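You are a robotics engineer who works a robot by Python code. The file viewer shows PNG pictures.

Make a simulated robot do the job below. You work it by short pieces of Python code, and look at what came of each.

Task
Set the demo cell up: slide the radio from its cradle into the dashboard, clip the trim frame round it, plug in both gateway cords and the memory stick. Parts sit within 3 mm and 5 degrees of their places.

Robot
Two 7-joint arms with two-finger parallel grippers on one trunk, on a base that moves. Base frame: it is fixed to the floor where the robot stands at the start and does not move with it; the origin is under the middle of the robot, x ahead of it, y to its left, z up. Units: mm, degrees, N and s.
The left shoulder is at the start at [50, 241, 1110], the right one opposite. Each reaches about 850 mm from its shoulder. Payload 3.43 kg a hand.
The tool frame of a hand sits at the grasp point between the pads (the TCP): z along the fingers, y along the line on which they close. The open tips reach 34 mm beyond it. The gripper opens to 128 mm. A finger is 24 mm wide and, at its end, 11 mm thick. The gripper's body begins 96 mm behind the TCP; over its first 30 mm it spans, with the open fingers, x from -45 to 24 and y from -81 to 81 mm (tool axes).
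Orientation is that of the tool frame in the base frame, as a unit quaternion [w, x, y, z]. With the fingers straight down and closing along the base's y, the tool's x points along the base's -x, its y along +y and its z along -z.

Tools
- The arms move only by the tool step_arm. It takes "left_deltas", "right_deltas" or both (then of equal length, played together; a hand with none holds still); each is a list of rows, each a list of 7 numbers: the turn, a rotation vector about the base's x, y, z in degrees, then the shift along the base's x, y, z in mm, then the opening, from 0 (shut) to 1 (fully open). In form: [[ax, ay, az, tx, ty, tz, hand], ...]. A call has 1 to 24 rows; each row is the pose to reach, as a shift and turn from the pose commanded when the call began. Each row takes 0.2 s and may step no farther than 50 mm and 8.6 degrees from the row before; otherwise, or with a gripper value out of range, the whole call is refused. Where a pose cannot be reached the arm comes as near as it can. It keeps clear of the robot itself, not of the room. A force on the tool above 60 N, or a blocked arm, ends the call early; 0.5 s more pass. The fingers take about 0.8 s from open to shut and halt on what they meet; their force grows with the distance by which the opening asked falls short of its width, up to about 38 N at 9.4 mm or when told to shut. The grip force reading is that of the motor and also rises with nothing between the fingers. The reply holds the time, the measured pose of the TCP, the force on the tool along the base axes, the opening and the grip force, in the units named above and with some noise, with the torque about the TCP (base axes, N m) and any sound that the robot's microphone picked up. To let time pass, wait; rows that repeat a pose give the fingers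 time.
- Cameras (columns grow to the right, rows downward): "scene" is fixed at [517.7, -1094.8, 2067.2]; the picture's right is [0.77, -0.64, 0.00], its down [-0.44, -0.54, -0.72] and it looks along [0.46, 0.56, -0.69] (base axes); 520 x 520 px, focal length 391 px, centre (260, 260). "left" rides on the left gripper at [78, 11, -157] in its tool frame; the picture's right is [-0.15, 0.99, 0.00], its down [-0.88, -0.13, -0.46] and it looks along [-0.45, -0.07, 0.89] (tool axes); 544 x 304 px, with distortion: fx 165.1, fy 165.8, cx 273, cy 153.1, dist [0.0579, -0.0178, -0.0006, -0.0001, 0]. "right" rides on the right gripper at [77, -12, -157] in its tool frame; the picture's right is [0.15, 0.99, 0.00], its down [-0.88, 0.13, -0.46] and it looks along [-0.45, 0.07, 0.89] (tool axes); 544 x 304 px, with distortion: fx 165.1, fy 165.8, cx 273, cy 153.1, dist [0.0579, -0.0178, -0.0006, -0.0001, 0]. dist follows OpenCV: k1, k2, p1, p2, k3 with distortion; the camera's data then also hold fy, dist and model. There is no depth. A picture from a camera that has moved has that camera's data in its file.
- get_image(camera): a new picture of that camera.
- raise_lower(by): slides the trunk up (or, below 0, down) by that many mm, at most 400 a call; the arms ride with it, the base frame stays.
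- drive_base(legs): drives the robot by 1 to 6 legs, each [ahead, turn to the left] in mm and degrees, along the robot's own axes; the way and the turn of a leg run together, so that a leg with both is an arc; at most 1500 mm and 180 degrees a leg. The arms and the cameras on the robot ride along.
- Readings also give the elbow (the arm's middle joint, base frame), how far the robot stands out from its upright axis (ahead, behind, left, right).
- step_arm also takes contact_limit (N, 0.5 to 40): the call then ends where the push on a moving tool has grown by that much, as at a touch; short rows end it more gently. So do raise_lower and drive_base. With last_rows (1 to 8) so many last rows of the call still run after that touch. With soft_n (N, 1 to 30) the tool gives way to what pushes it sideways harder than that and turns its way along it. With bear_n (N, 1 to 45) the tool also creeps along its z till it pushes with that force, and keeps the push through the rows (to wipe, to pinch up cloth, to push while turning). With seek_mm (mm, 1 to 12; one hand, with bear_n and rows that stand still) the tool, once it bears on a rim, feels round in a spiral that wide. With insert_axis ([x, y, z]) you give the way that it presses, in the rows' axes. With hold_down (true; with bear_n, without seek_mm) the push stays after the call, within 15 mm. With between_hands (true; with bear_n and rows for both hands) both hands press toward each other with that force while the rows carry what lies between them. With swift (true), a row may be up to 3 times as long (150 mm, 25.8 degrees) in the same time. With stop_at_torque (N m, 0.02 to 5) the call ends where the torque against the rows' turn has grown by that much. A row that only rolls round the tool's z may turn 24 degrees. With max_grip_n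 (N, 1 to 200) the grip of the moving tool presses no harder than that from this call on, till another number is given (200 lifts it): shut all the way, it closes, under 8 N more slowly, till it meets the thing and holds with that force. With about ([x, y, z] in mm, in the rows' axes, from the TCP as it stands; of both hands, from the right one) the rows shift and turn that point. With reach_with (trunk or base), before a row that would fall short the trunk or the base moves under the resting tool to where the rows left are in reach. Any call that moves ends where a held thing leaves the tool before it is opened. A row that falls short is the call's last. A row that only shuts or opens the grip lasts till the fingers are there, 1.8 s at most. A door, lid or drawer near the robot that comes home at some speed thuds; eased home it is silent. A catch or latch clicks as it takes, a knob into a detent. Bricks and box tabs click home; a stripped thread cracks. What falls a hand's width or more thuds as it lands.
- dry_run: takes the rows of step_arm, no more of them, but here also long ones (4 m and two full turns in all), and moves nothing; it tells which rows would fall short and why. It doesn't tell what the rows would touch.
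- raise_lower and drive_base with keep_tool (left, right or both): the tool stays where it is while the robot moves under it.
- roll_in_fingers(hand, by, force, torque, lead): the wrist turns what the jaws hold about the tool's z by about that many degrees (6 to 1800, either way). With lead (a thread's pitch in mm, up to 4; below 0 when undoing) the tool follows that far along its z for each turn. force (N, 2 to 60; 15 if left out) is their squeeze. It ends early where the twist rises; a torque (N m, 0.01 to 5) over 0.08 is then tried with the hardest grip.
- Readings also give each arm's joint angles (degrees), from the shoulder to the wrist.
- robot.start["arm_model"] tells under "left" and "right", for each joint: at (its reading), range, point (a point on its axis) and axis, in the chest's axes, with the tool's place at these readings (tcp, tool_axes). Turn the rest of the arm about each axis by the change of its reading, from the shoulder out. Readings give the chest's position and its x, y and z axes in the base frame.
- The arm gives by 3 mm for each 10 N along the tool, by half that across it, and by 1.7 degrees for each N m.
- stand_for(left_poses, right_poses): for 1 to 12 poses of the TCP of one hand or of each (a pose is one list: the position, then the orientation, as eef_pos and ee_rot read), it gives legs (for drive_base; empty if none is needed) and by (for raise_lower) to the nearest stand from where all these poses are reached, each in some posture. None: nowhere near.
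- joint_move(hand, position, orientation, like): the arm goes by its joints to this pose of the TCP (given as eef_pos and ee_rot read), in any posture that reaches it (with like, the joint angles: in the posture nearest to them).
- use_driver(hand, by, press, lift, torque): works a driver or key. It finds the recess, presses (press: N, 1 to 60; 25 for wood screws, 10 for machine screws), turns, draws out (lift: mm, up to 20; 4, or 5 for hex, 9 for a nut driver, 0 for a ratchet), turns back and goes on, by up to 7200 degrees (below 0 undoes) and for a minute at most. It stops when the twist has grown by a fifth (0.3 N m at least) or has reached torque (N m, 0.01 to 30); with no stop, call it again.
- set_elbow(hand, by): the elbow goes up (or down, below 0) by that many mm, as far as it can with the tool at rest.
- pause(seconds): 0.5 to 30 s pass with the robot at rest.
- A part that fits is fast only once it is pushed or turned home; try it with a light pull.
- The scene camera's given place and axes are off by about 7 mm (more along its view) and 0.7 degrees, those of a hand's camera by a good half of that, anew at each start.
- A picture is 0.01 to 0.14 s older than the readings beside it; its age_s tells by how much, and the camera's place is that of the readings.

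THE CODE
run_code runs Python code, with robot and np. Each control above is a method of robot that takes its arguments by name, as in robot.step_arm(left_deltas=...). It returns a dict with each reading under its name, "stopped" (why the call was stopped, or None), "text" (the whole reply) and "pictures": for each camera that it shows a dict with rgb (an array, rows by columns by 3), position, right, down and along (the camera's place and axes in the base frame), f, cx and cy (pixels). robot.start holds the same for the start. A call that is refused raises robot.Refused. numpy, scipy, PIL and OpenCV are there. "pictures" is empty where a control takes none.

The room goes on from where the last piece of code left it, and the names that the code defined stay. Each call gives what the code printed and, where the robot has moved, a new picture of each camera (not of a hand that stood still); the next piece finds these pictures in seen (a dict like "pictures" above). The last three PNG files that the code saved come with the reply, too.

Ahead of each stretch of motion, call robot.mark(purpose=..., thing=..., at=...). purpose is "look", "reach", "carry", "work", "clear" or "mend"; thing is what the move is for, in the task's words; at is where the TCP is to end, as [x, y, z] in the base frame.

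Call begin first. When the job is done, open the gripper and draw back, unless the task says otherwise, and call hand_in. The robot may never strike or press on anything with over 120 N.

Request:
begin()

```text
The code runs in /workdir/runs/start0.
time_s: 0.0
left_eef_pos: [349.2, 128.9, 1170.2]
left_ee_rot: [0.0, 0.0, 1.0, -0.001]
left_contact_force: [0.4, -0.7, 0.0]
left_wrist_torque: [0.02, 0.0, -0.02]
left_width: 128.2
left_gripper_force: 0.0
left_joint angles: [129.0, 32.2, -82.5, 96.6, 128.6, -111.7, 74.3]
left_elbow: [262.0, 392.1, 1281.9]
right_eef_pos: [401.3, -181.9, 1110.3]
right_ee_rot: [0.0, 0.0, 1.0, 0.0]
right_contact_force: [-0.6, -0.4, -0.3]
right_wrist_torque: [0.01, 0.01, -0.01]
right_width: 128.0
right_gripper_force: 0.1
right_joint angles: [112.6, 39.2, -74.9, 98.7, -66.1, 115.2, -112.6]
right_elbow: [279.6, -420.2, 1212.9]
trunk travel left (down, up): [-281.0, 120.0]
robot x, y, heading: [1.0, 1.8, -0.0]
stands out: [446.0, 280.0, 453.0, 490.0]
chest position: [-0.2, 0.3, 1110.2]
chest axes: [[1.0, 0.0, 0.0], [0.0, 1.0, 0.0], [0.0, 0.0, 1.0]]
at 0 s; pictures: scene, right, left
```

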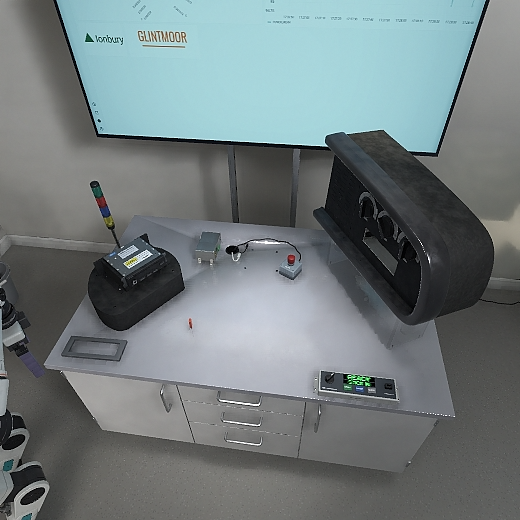

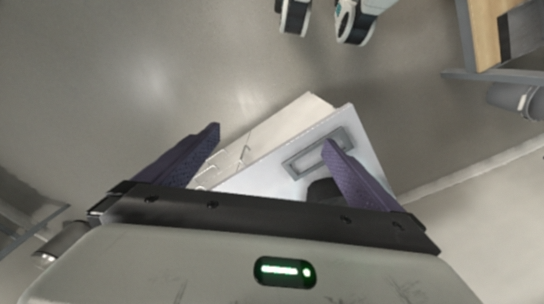

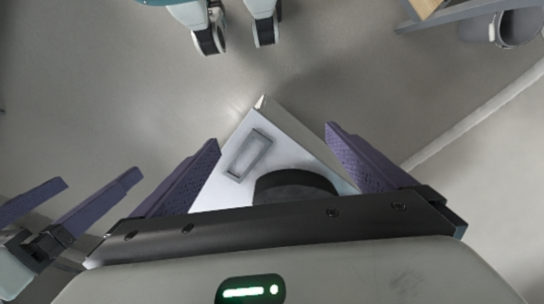

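```python
from PIL import Image
import cv2, json
S=robot.start
print(S.keys())
for k,v in S.items():
    if k not in('pictures','text'): print(k, v)
for c,p in S['pictures'].items():
    print(c,{k:(v if k!='rgb' else v.shape) for k,v in p.items()})
def crop(p,box,scale,name):
    im=Image.fromarray(p['rgb'] if isinstance(p,dict) else p).crop(box)
    im=im.resize((int(im.width*scale),int(im.height*scale)),Image.BICUBIC); im.save(name)
sc=S['pictures']['scene']
crop(sc,(0,0,520,520),2,'a.png')
crop(sc,(40,170,320,400),4,'b.png')
crop(sc,(290,110,510,420),4,'c.png')
```

```text
dict_keys(['stopped', 'text', 'time_s', 'left_eef_pos', 'left_ee_rot', 'left_contact_force', 'left_wrist_torque', 'left_width', 'left_gripper_force', 'left_joint angles', 'left_elbow', 'right_eef_pos', 'right_ee_rot', 'right_contact_force', 'right_wrist_torque', 'right_width', 'right_gripper_force', 'right_joint angles', 'right_elbow', 'trunk travel left (down, up)', 'robot x, y, heading', 'stands out', 'chest position', 'chest axes', 'pictures', 'arm_model'])
stopped None
time_s 0.0
left_eef_pos [349.2, 128.9, 1170.2]
left_ee_rot [0.0, 0.0, 1.0, -0.001]
left_contact_force [0.4, -0.7, 0.0]
left_wrist_torque [0.02, 0.0, -0.02]
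left_width 128.2
left_gripper_force 0.0
left_joint angles [129.0, 32.2, -82.5, 96.6, 128.6, -111.7, 74.3]
left_elbow [262.0, 392.1, 1281.9]
right_eef_pos [401.3, -181.9, 1110.3]
right_ee_rot [0.0, 0.0, 1.0, 0.0]
right_contact_force [-0.6, -0.4, -0.3]
right_wrist_torque [0.01, 0.01, -0.01]
right_width 128.0
right_gripper_force 0.1
right_joint angles [112.6, 39.2, -74.9, 98.7, -66.1, 115.2, -112.6]
right_elbow [279.6, -420.2, 1212.9]
trunk travel left (down, up) [-281.0, 120.0]
robot x, y, heading [1.0, 1.8, -0.0]
stands out [446.0, 280.0, 453.0, 490.0]
chest position [-0.2, 0.3, 1110.2]
chest axes [[1.0, 0.0, 0.0], [0.0, 1.0, 0.0], [0.0, 0.0, 1.0]]
arm_model {'left': {'at': [128.99, 32.16, -82.49, 96.57, 128.57, -111.66, 74.35], 'range': [[-66.0, 170.0], [-23.0, 147.0], [-147.0, 147.0], [2.0, 144.0], [-164.0, 164.0], [-115.0, 115.0], [-172.0, 172.0]], 'point': [[50.0, 176.8, 0.0], [50.0, 241.2, 0.0], [111.2, 290.7, 49.5], [260.5, 389.4, 173.8], [298.4, 312.1, 220.9], [349.5, 129.6, 296.3], [349.5, 129.6, 241.3]], 'axis': [[0.0, -1.0, 0.0], [-0.6292, 0.0, 0.7773], [-0.658, -0.5323, -0.5326], [0.6779, -0.1107, -0.7268], [-0.2505, 0.8947, -0.3698], [-0.963, -0.2693, 0.0007], [0.0005, 0.0009, 1.0]], 'slides': [False, False, False, False, False, False, False], 'tcp': [349.4, 129.4, 60.3], 'tool_axes': [[-1.0, 0.0005, 0.0005], [0.0005, 1.0, -0.0009], [-0.0005, -0.0009, -1.0]]}, 'right': {'at': [112.64, 39.21, -74.86, 98.68, -66.06, 115.16, -112.61], 'range': [[-66.0, 170.0], [-23.0, 147.0], [-147.0, 147.0], [2.0, 144.0], [-164.0, 164.0], [-115.0, 115.0], [-172.0, 172.0]], 'point': [[50.0, -176.7, 0.0], [50.0, -241.1, 0.0], [116.5, -299.9, 27.7], [281.0, -422.1, 102.0], [330.0, -352.2, 150.2], [401.3, -181.9, 237.0], [401.3, -181.9, 182.0]], 'axis': [[0.0, -1.0, 0.0], [0.3849, 0.0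, -0.923], [0.7152, -0.6321, 0.2983], [-0.5239, -0.2024, 0.8274], [0.3494, 0.8348, 0.4255], [-0.9226, 0.3858, 0.0006], [-0.0005, 0.0005, -1.0]], 'slides': [False, False, False, False, False, False, False], 'tcp': [401.2, -181.8, 1.0], 'tool_axes': [[-1.0, 0.0015, 0.0005], [0.0015, 1.0, 0.0005], [-0.0005, 0.0005, -1.0]]}}
scene {'position': array([  517.7, -1094.8,  2067.2]), 'right': array([ 0.7724, -0.6352,  0.    ]), 'down': array([-0.4403, -0.5354, -0.7208]), 'along': array([ 0.4578,  0.5567, -0.6932]), 'f': 391.1, 'cx': 260.0, 'cy': 260.0, 'age_s': 0.021, 'rgb': (520, 520, 3)}
right {'position': array([ 322. , -193.3, 1266.8]), 'right': array([-0.1452,  0.9894,  0.0019]), 'down': array([0.8808, 0.1285, 0.4556]), 'along': array([ 0.4505,  0.0678, -0.8902]), 'f': 165.1, 'cx': 273.0, 'cy': 153.1, 'fy': 165.8, 'dist': array([ 0.0579, -0.0178, -0.0006, -0.0001,  0.    ]), 'model': 'radial', 'age_s': 0.019, 'rgb': (304, 544, 3)}
left {'position': array([ 272.1,  141.2, 1325.8]), 'right': array([ 0.1472,  0.9892, -0.0025]), 'down': array([ 0.8811, -0.13  ,  0.4548]), 'along': array([ 0.4494, -0.0692, -0.8906]), 'f': 165.1, 'cx': 273.0, 'cy': 153.1, 'fy': 165.8, 'dist': array([ 0.0579, -0.0178, -0.0006, -0.0001,  0.    ]), 'model': 'radial', 'age_s': 0.023, 'rgb': (304, 544, 3)}
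at 0 s; pictures: a.png, b.png, c.png
```

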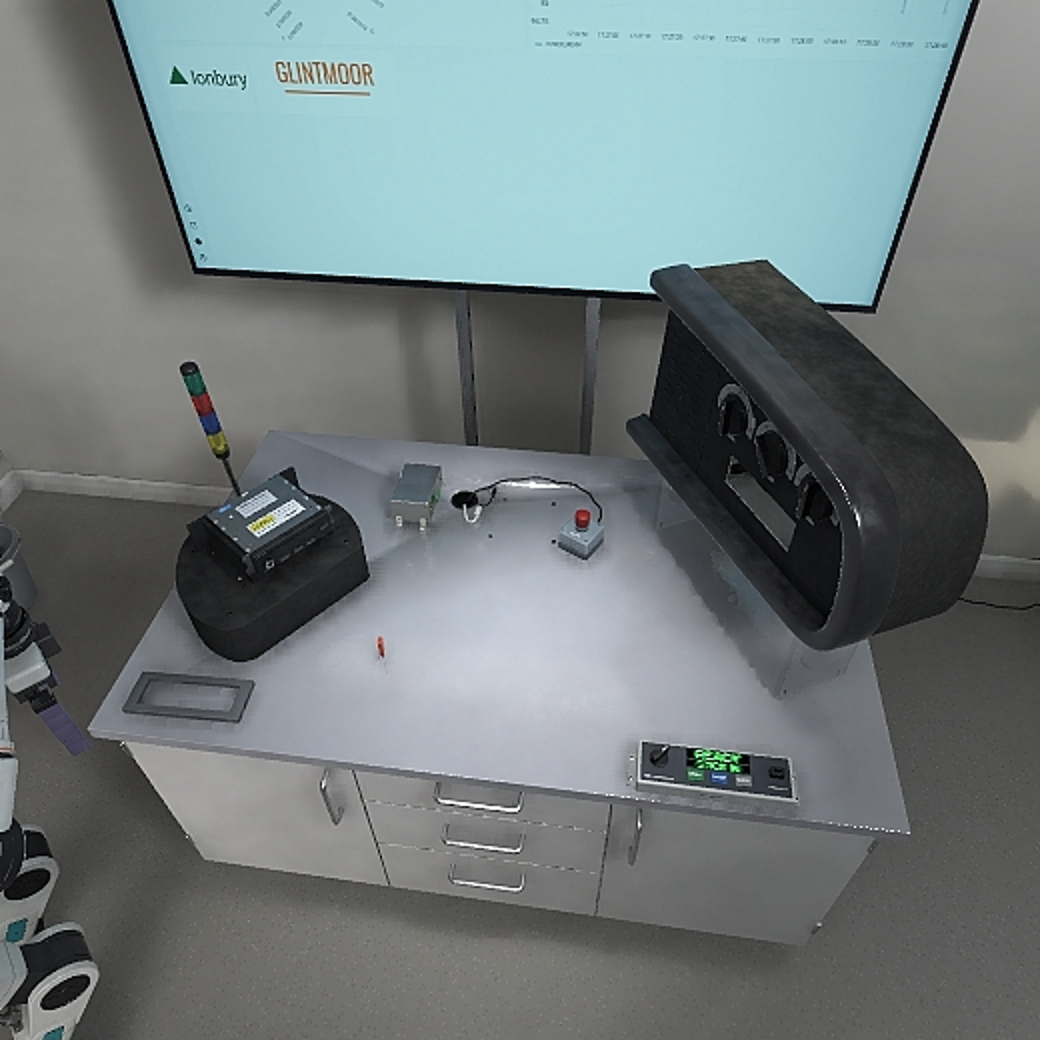

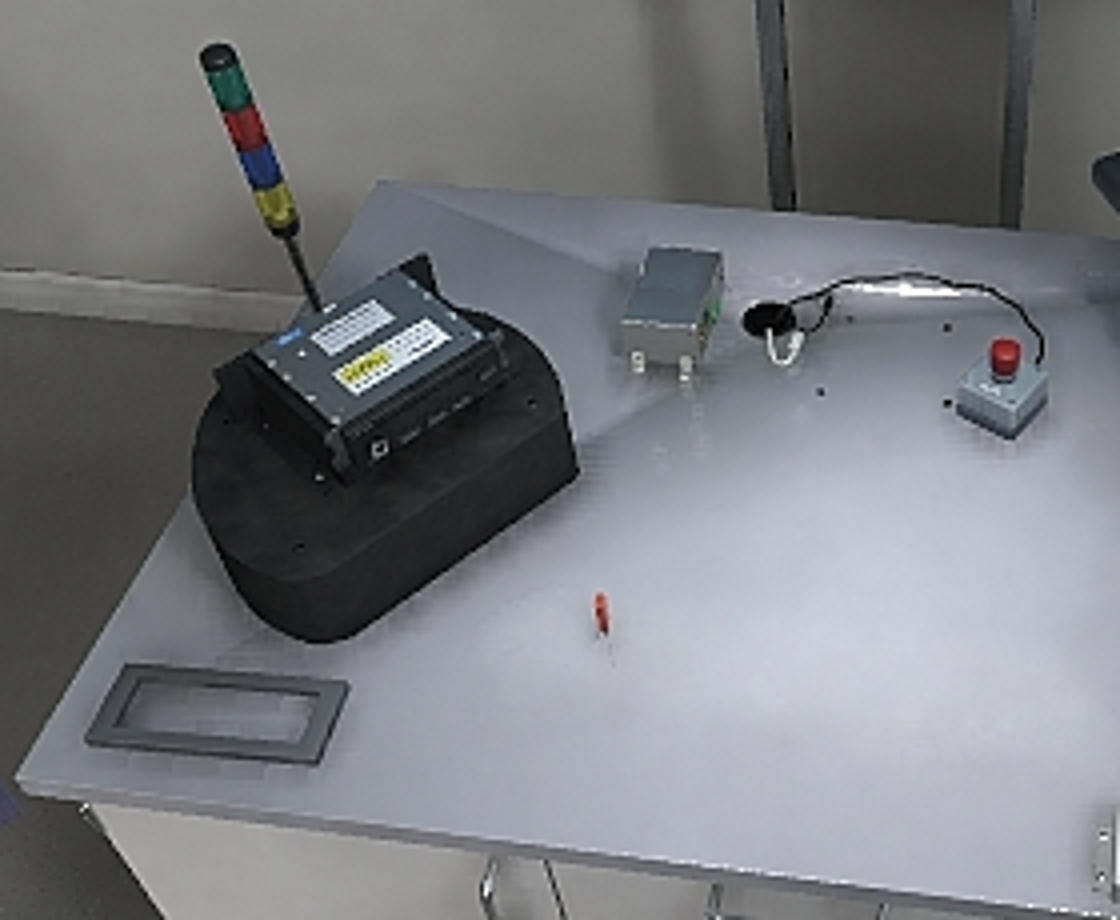

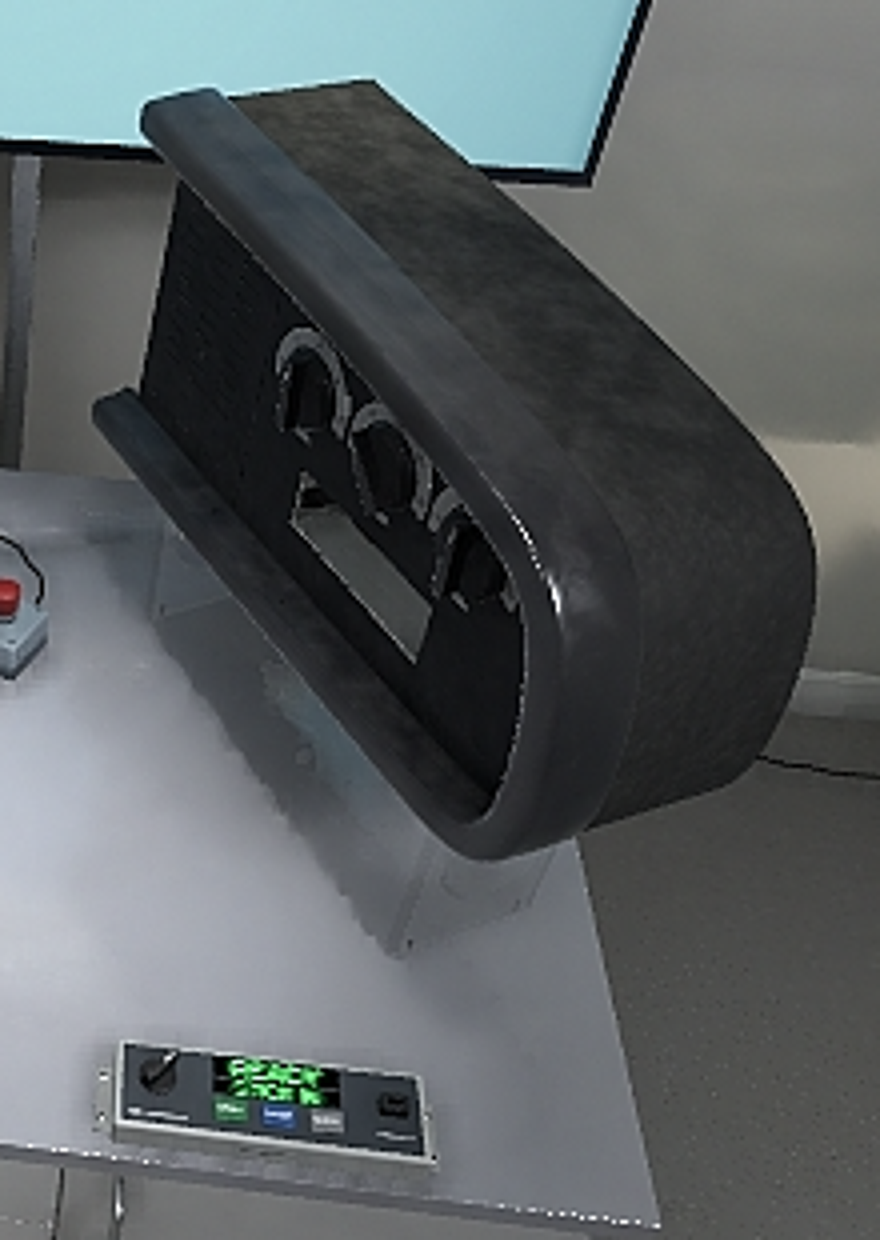

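```python
from scipy.spatial.transform import Rotation as Rot
np.set_printoptions(precision=2,suppress=True,linewidth=160)
def Kd(p):
    K=np.array([[p['f'],0,p['cx']],[0,p.get('fy',p['f']),p['cy']],[0,0,1.]])
    return K,np.array(p.get('dist',np.zeros(5)),float)
def camR(p): return np.array([p['right'],p['down'],p['along']],float).T
def ray(p,uv):
    K,d=Kd(p)
    n=cv2.undistortPointsIter(np.array([[uv]],float),K,d,None,None,(3,100,1e-9))[0,0]
    v=camR(p)@np.array([n[0],n[1],1.]); return np.array(p['position'],float),v/np.linalg.norm(v)
def onplane(p,uv,p0,n):
    o,v=ray(p,uv); n=np.array(n,float); return o+v*((np.array(p0)-o)@n)/(v@n)
def onz(p,uv,z): return onplane(p,uv,[0,0,z],[0,0,1])
def proj(p,X):
    X=np.atleast_2d(np.array(X,float)); K,d=Kd(p)
    c=(X-np.array(p['position']))@camR(p)
    return cv2.projectPoints(c,np.zeros(3),np.zeros(3),K,d)[0].reshape(-1,2)
def tri(obs):
    A=np.zeros((3,3));b=np.zeros(3)
    for p,uv in obs:
        o,v=ray(p,uv);M=np.eye(3)-np.outer(v,v);A+=M;b+=M@o
    X=np.linalg.solve(A,b)
    return X,[np.round(proj(p,X)[0]-uv,1) for p,uv in obs]
from PIL import ImageDraw
def view(p,box,scale,name,gamma=1.0,step=None,pts=None,lines=None,gain=1.0):
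    a=p['rgb'] if isinstance(p,dict) else p
    a=(np.clip(gain*(a/255.)**gamma,0,1)*255).astype(np.uint8)
    im=Image.fromarray(a).crop(box)
    im=im.resize((int(im.width*scale),int(im.height*scale)),Image.BICUBIC)
    d=ImageDraw.Draw(im)
    f=lambda u,v:((u+0.5-box[0])*scale,(v+0.5-box[1])*scale)
    step=step or (10 if scale>=5 else 20 if scale>=3 else 50)
    for u in range(-(-box[0]//step)*step,box[2],step):
        x=f(u,0)[0]; d.line([(x,0),(x,8)],fill=(255,255,0)); d.text((x+2,8),str(u),fill=(255,255,0))
        for v in range(-(-box[1]//step)*step,box[3],step):
            y=f(0,v)[1]; d.point([(x,y),(x+1,y),(x,y+1),(x-1,y),(x,y-1)],fill=(255,255,0))
    for v in range(-(-box[1]//step)*step,box[3],step):
        y=f(0,v)[1]; d.line([(0,y),(8,y)],fill=(255,255,0)); d.text((10,y-5),str(v),fill=(255,255,0))
    if pts is not None:
        for u,v in proj(p,pts):
            x,y=f(u,v); d.ellipse([x-3,y-3,x+3,y+3],outline=(255,0,0))
    if lines is not None:
        for L in lines:
            L=np.array(L,float); Q=np.vstack([np.linspace(L[i],L[i+1],8) for i in range(len(L)-1)])
            d.line([f(*q) for q in proj(p,Q)],fill=(0,255,0),width=1)
    im.save(name)
L0=S['pictures']['left'];R0=S['pictures']['right']
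view(L0,(180,80,380,220),6,'a.png')
view(R0,(200,80,400,220),6,'b.png')
view(sc,(30,310,150,390),9,'c.png')
```

```text
at 0 s; pictures: a.png, b.png, c.png
```

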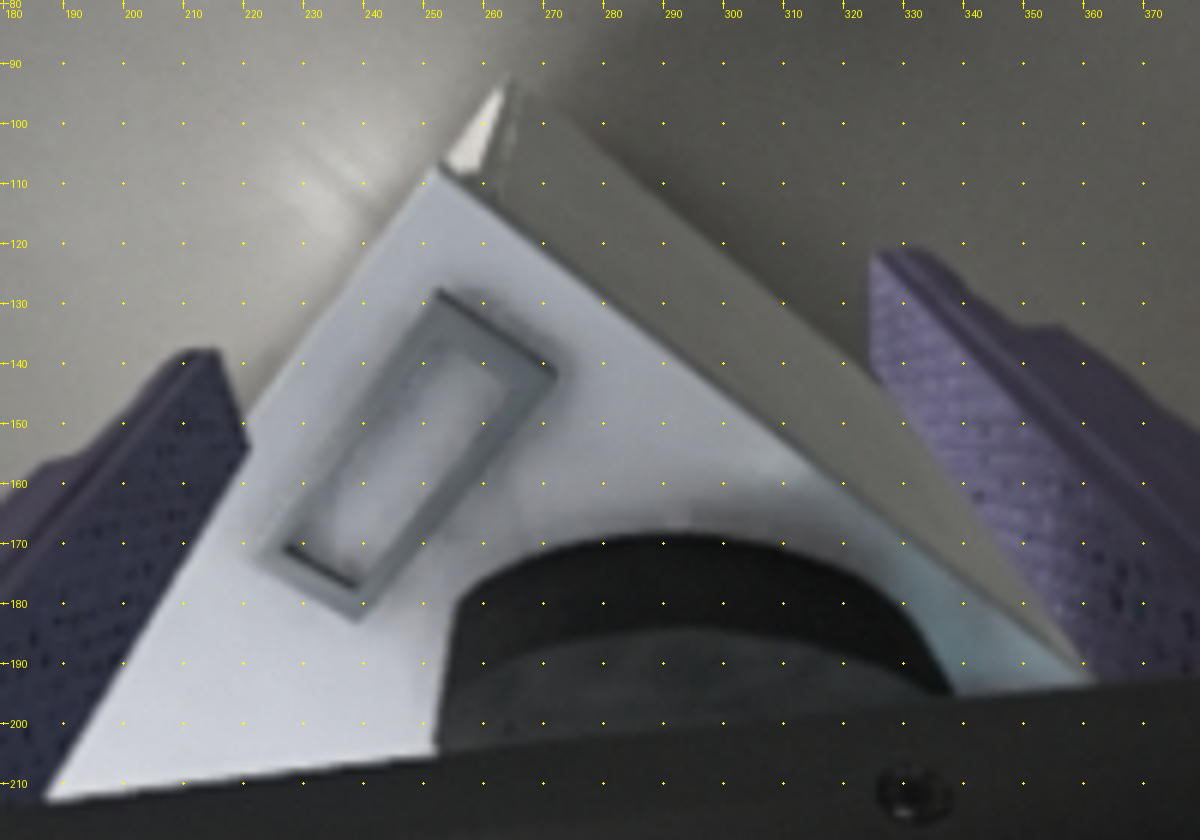

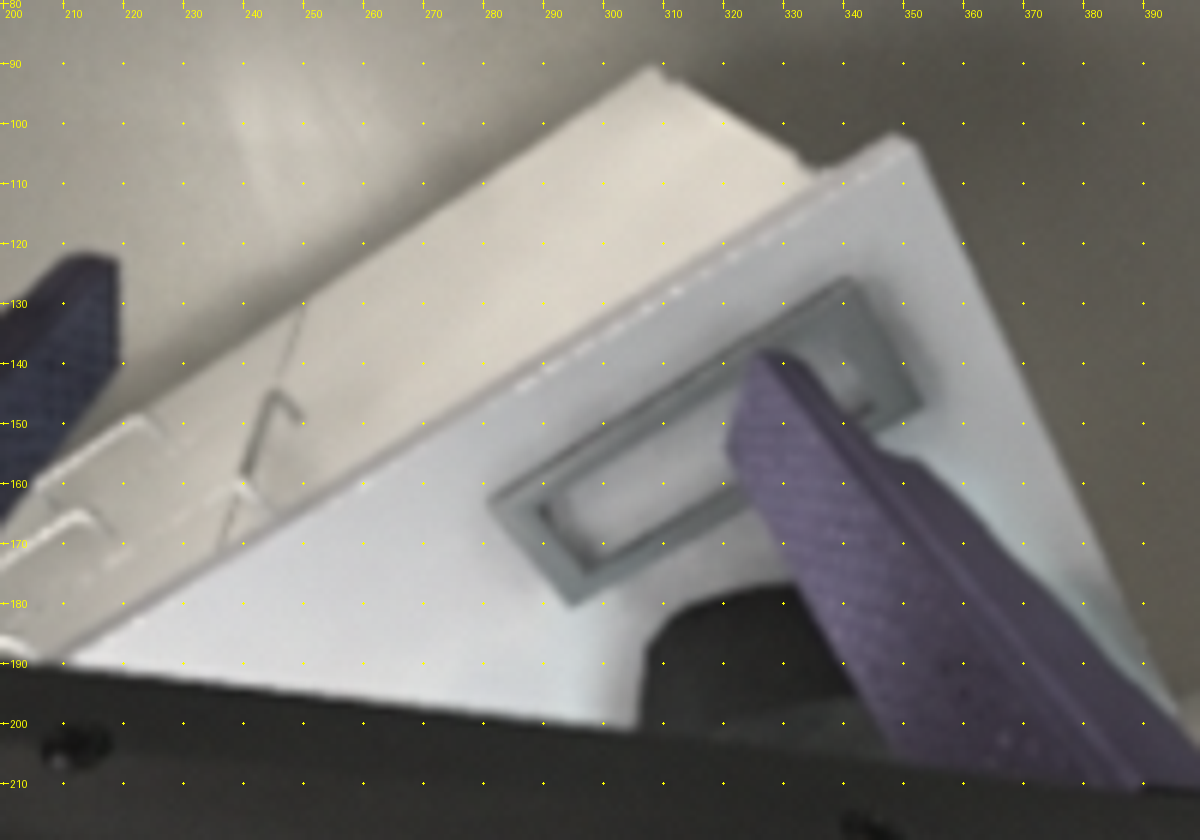

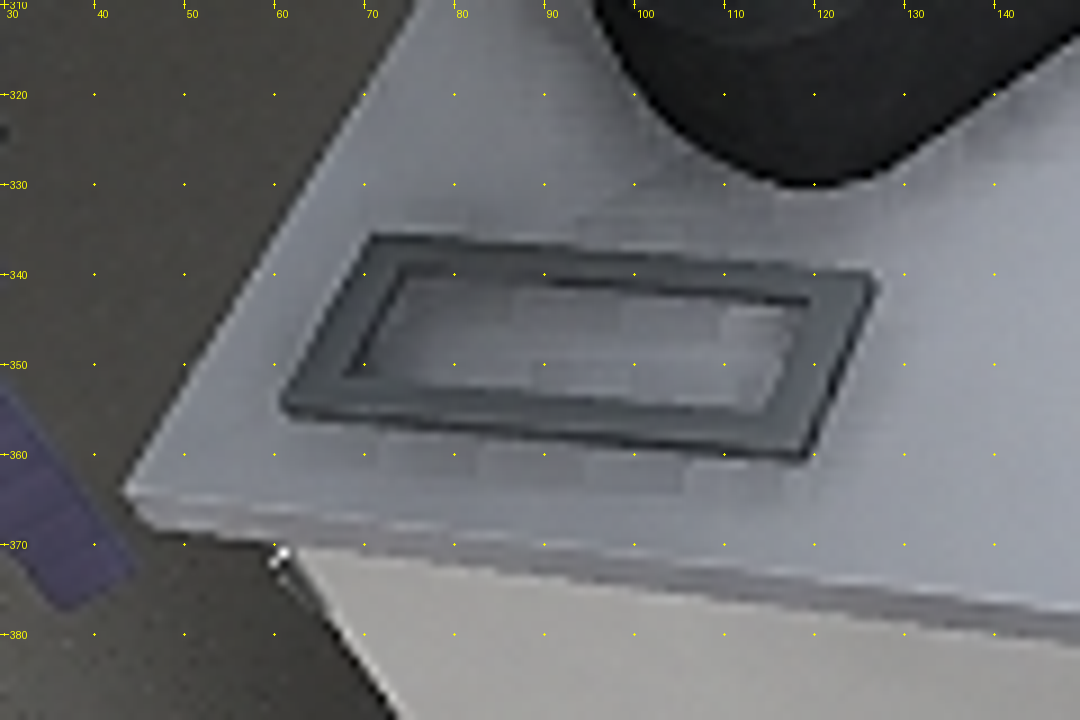

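```python
print(tri([(sc,(43.2,364)),(L0,(251.7,107.5)),(R0,(352,103.5))]))
for a,b,c in [((60.5,354),(252.8,128.5),(341.5,126.5)),((70.7,335.5),(272,142.3),(353.5,147)),((127,340),(239,183),(295,180.5)),((119,359.3),(221,172.5),(281,163.5))]:
    print(tri([(sc,a),(L0,b),(R0,c)]))
for z in (750,):
  for n,uv in dict(FL=(43.2,364),FR=(455,415),BL=(135,215),stick=(191,329),gw=(205,261),hole=(232,249),estop=(291,277),panelL=(318,395),panelR=(399,401),dashfoot1=(390,349),dashfoot2=(329,265),cr1=(185,288),cr2=(120,330)).items():
    print(n,onz(sc,uv,z))
```

```text
(array([383.81,  52.36, 747.37]), [array([-1.3, -0.2]), array([1. , 0.9]), array([-1.9, -0.5])])
(array([452.74,  41.96, 760.1 ]), [array([-0.6, -0.2]), array([0.6, 0.7]), array([-1. , -0.6])])
(array([514.58, 102.16, 761.65]), [array([-0.7, -0.4]), array([0.6, 0.6]), array([-1.4, -0.7])])
(array([678.66, -61.92, 760.91]), [array([-0.8, -0.1]), array([0.9, 0.5]), array([-1.4, -0.5])])
(array([ 616.55, -123.38,  758.49]), [array([-0.6,  0.1]), array([0.7, 0.2]), array([-0.9, -0. ])])
FL [387.52  46.11 750.  ]
FR [ 1417.14 -1057.39   750.  ]
BL [1082.32  677.94  750.  ]
stick [ 909.23 -172.68  750.  ]
gw [1177.31  126.91  750.  ]
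hole [1329.8   113.39  750.  ]
estop [1426.49 -216.56  750.  ]
panelL [1105.49 -706.51  750.  ]
panelR [1310.43 -904.18  750.  ]
dashfoot1 [1461.69 -751.03  750.  ]
dashfoot2 [1621.17 -273.84  750.  ]
cr1 [1009.63   37.37  750.  ]
cr2 [681.91   7.8  750.  ]
at 0 s; pictures: none, as the robot has not moved
```

```python
def grab(cam,n=6):
    ps=[robot.get_image(camera=cam)['pictures'][cam] for i in range(n)]
    p=dict(ps[-1]); p['rgb']=np.mean([q['rgb'].astype(float) for q in ps],0).round().astype(np.uint8)
    for k in('position','right','down','along'): p[k]=np.mean([q[k] for q in ps],0)
    return p
sc=grab('scene',8)
O=np.array([385,49,0.]);th=np.radians(43.0)
V=np.array([np.cos(th),np.sin(th),0]);U=np.array([np.sin(th),-np.cos(th),0]);Z=np.array([0,0,1.])
def T(u,v,z): return O+u*U+v*V+z*Z
def iT(X): X=np.array(X)-O; return np.array([X@U,X@V,X[2]])
def rect(p,P0,eu,ev,ur,vr,s,name,gamma=1.,step=100,gain=1.):
    us=np.arange(ur[0],ur[1],1/s);vs=np.arange(vr[1],vr[0],-1/s)
    uu,vv=np.meshgrid(us,vs)
    X=np.array(P0)+uu.reshape(-1,1)*eu+vv.reshape(-1,1)*ev
    c=(X-np.array(p['position']))@camR(p);K,d=Kd(p)
    x=c[:,0]/c[:,2];y=c[:,1]/c[:,2];r2=x*x+y*y;k=1+d[0]*r2+d[1]*r2*r2
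    xd=x*k+2*d[2]*x*y+d[3]*(r2+2*x*x);yd=y*k+d[2]*(r2+2*y*y)+2*d[3]*x*y
    mx=(K[0,0]*xd+K[0,2]);my=(K[1,1]*yd+K[1,2]);bad=(c[:,2]<=0)|(r2>4);mx[bad]=-99
    im=cv2.remap(p['rgb'],mx.reshape(uu.shape).astype(np.float32),my.reshape(uu.shape).astype(np.float32),cv2.INTER_CUBIC)
    raw=im
    im=Image.fromarray((np.clip(gain*(im/255.)**gamma,0,1)*255).astype(np.uint8));dr=ImageDraw.Draw(im)
    for u in range(-(-int(ur[0])//step)*step,int(ur[1]),step):
        dr.text(((u-ur[0])*s+2,2),str(u),fill=(255,255,0))
        for v in range(-(-int(vr[0])//step)*step,int(vr[1]),step):
            x,y=(u-ur[0])*s,(vr[1]-v)*s; dr.line([(x-2,y),(x+2,y)],fill=(255,255,0));dr.line([(x,y-2),(x,y+2)],fill=(255,255,0))
    for v in range(-(-int(vr[0])//step)*step,int(vr[1]),step): dr.text((2,(vr[1]-v)*s),str(v),fill=(255,255,0))
    if name: im.save(name)
    return raw
rect(sc,T(0,0,750),U,V,(-50,1560),(-50,1000),0.8,'a.png')
view(sc,(85,215,195,335),9,'b.png',gamma=0.55)
view(sc,(185,220,310,290),9,'c.png',gamma=0.8)
print(robot.get_image(camera='scene')['text'])
```

```text
taken
at 0 s; pictures: a.png, b.png, c.png
```

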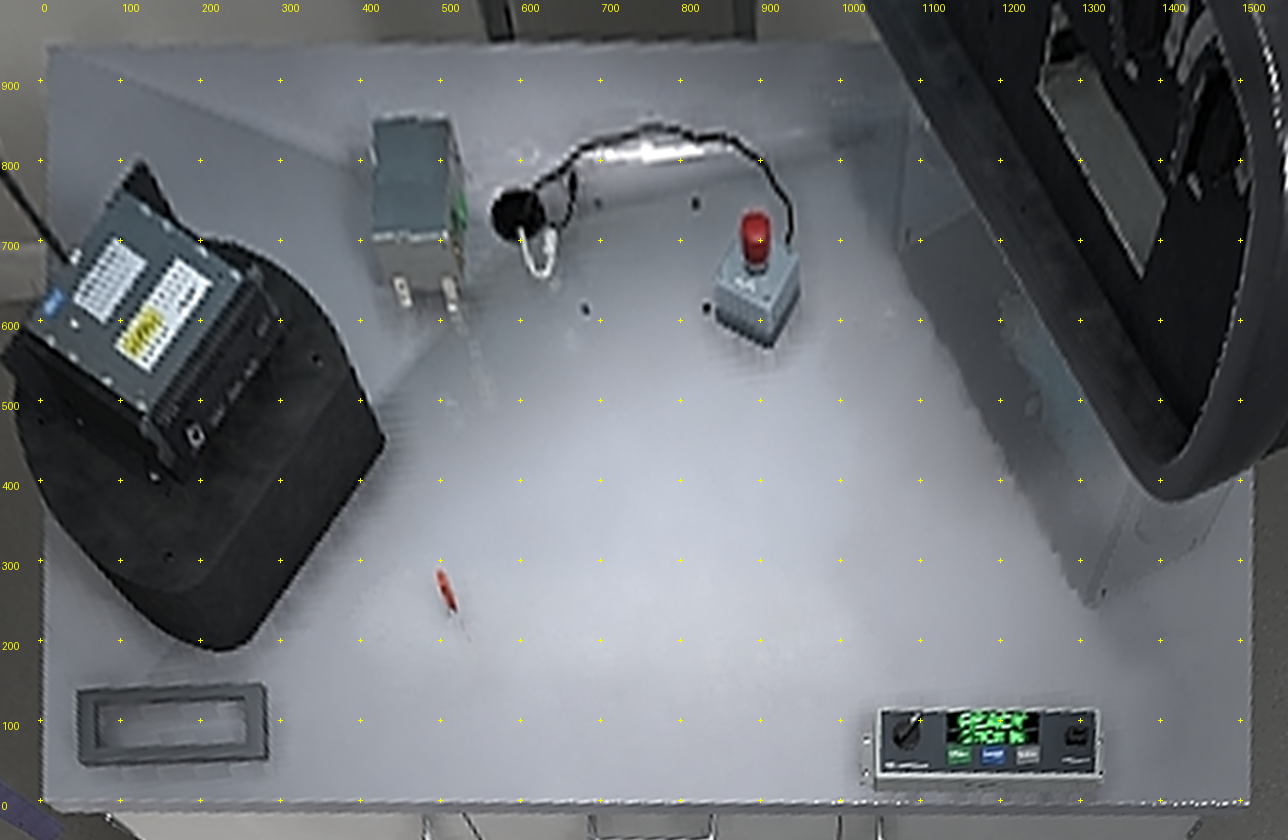

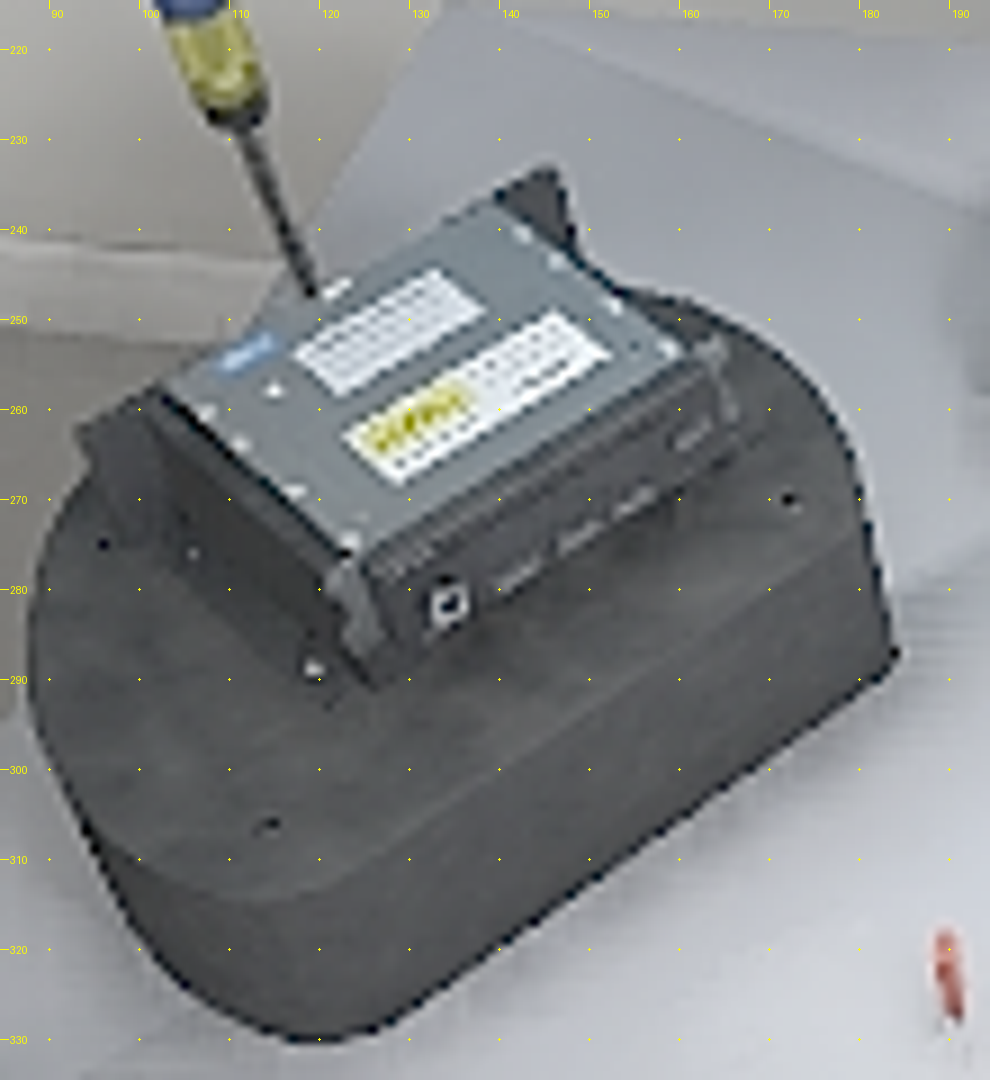

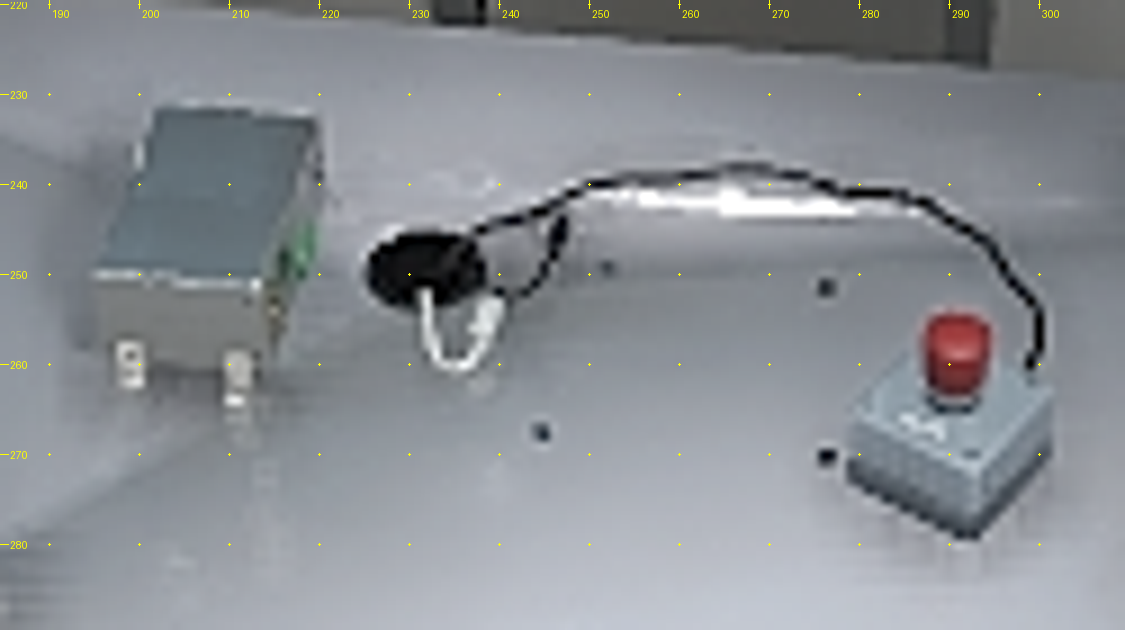

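```python
view(sc,(310,360,410,410),12,'a.png',gamma=0.8)
view(sc,(340,180,430,310),9,'b.png',gamma=0.5)
view(sc,(175,305,210,345),20,'c.png',gamma=1)
```

```text
at 0 s; pictures: a.png, b.png, c.png
```

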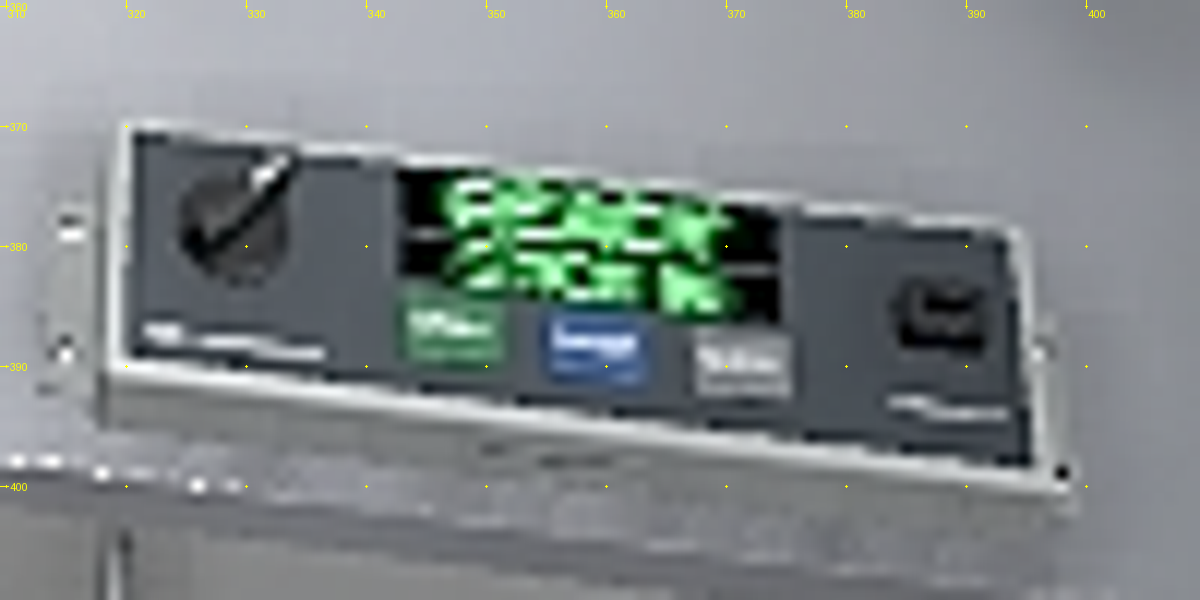

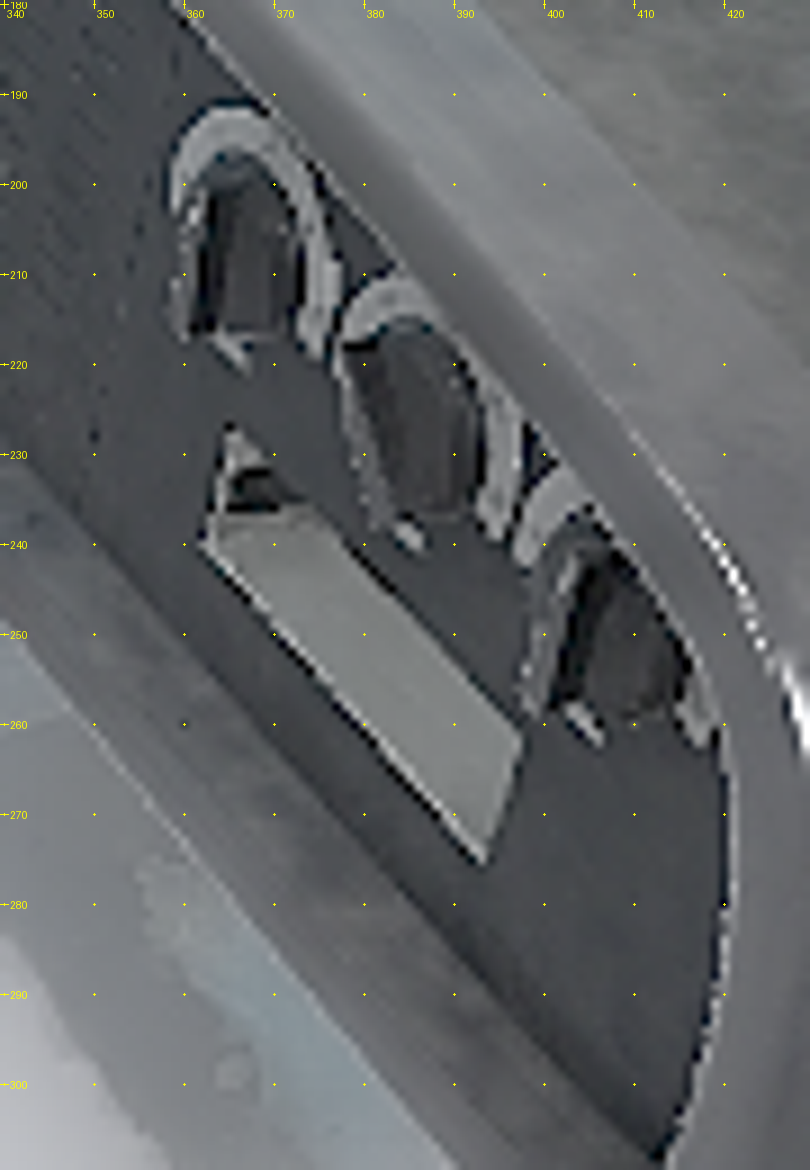

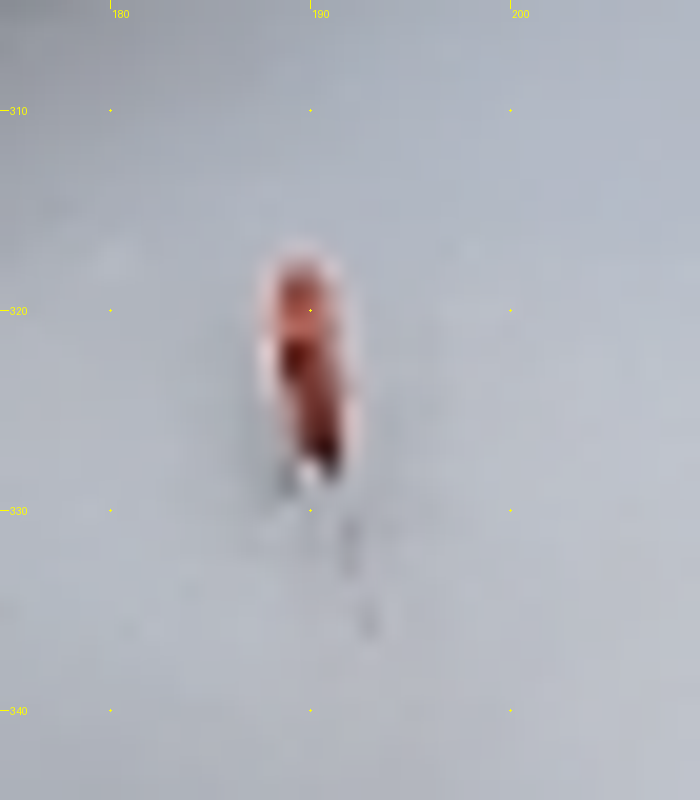

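```python
for z in (880,900,920,940,960):
    P=[iT(onz(sc,uv,z)) for uv in [(102.5,257.5),(139,237),(161,254.5),(124,276)]]
    print(z,np.round(P).tolist(),[round(np.linalg.norm(P[i]-P[(i+1)%4])) for i in range(4)], np.degrees(np.arctan2(*(P[2]-P[3])[[1,0]])),np.degrees(np.arctan2(*(P[0]-P[3])[[1,0]])))
# cradle base height
b=onz(sc,(184.5,287.5),750);print(iT(b)); 
for z in (820,830,840,850): print(z,proj(sc,[b[0],b[1],z]))
for z in (950,1000,1050,1100,1150):
    a=onz(sc,(362,240),z);b=onz(sc,(393,275.5),z);d=(b-a);n=np.cross(d,Z)
    c=onplane(sc,(365,226.5),a,n);e=onplane(sc,(397.5,261),a,n)
    print(z,iT(a),iT(b),np.linalg.norm(d).round(),iT(c),iT(e),np.degrees(np.arctan2(d@V,d@U)))
```

```text
880 [[74.0, 465.0, 880.0], [185.0, 620.0, 880.0], [324.0, 518.0, 880.0], [211.0, 369.0, 880.0]] [190, 173, 186, 167] 52.767327073664504 145.04673212110288
900 [[88.0, 446.0, 900.0], [197.0, 598.0, 900.0], [334.0, 497.0, 900.0], [223.0, 352.0, 900.0]] [187, 170, 183, 164] 52.76732707366446 145.04673212110288
920 [[103.0, 426.0, 920.0], [210.0, 576.0, 920.0], [344.0, 477.0, 920.0], [235.0, 334.0, 920.0]] [184, 167, 180, 161] 52.7673270736645 145.04673212110285
940 [[117.0, 407.0, 940.0], [222.0, 554.0, 940.0], [354.0, 457.0, 940.0], [247.0, 316.0, 940.0]] [181, 164, 177, 159] 52.76732707366447 145.0467321211029
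960 [[132.0, 388.0, 960.0], [235.0, 532.0, 960.0], [364.0, 437.0, 960.0], [259.0, 298.0, 960.0]] [177, 161, 174, 156] 52.767327073664454 145.0467321211029
[431.44 451.55 750.  ]
820 [[182.36 276.83]]
830 [[182.05 275.26]]
840 [[181.73 273.67]]
850 [[181.42 272.07]]
950 [1197.58  651.42  950.  ] [1307.51  450.07  950.  ] 229.0 [1196.9   652.66 1024.25] [1306.54  451.84 1028.  ] -61.36823225840538
1000 [1185.47  591.7  1000.  ] [1290.48  399.36 1000.  ] 219.0 [1184.83  592.88 1070.93] [1289.56  401.05 1074.51] -61.36823225840524
1050 [1173.36  531.98 1050.  ] [1273.45  348.65 1050.  ] 209.0 [1172.75  533.11 1117.61] [1272.57  350.26 1121.02] -61.36823225840534
1100 [1161.25  472.26 1100.  ] [1256.42  297.94 1100.  ] 199.0 [1160.67  473.33 1164.28] [1255.59  299.47 1167.53] -61.36823225840534
1150 [1149.15  412.53 1150.  ] [1239.39  247.23 1150.  ] 188.0 [1148.59  413.55 1210.96] [1238.6   248.68 1214.04] -61.3682322584053
at 0 s; pictures: none, as the robot has not moved
```

```python
rect(sc,T(0,0,0),U,V,(-1500,2800),(-1000,2200),0.28,'a.png',step=500,gamma=0.7)
L0=grab('left');R0=grab('right')
rect(L0,T(0,0,0),U,V,(-1800,1800),(-1800,1800),0.3,'b.png',step=500,gamma=0.8)
rect(R0,T(0,0,0),U,V,(-1800,1800),(-1800,1800),0.3,'c.png',step=500,gamma=0.8)
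print(iT([0,0,0]), iT(sc['position']))
for uv in [(101,429),(403,472),(297,458)]: print([iT(onz(sc,uv,z)) for z in (0,50,100)])
for uv in [(205,55),(218,52),(262,47)]: print([onz(L0,uv,z) for z in (0,80)])
for uv in [(290,34),(360,45),(345,43)]: print([onz(R0,uv,z) for z in (0,80)])
```

```text
[-226.73 -314.99    0.  ] [ 927.02 -683.02 2067.2 ]
[array([-16.39,  65.97,   0.  ]), array([ 6.43, 47.86, 50.  ]), array([ 29.25,  29.74, 100.  ])]
[array([1531.63,   61.06,    0.  ]), array([1517.01,   43.07,   50.  ]), array([1502.38,   25.07,  100.  ])]
[array([1015.08,   57.53,    0.  ]), array([1012.95,   39.62,   50.  ]), array([1010.82,   21.71,  100.  ])]
[array([ 136.21, -309.51,    0.  ]), array([ 144.41, -282.31,   80.  ])]
[array([ 131.47, -217.12,    0.  ]), array([ 139.95, -195.5 ,   80.  ])]
[array([145.46,  82.25,   0.  ]), array([153.1 ,  85.81,  80.  ])]
[array([ 132.46, -112.39,    0.  ]), array([ 144.43, -117.5 ,   80.  ])]
[array([127.96, 336.49,   0.  ]), array([140.21, 303.03,  80.  ])]
[array([130.12, 239.57,   0.  ]), array([142.23, 212.23,  80.  ])]
at 0 s; pictures: a.png, b.png, c.png
```

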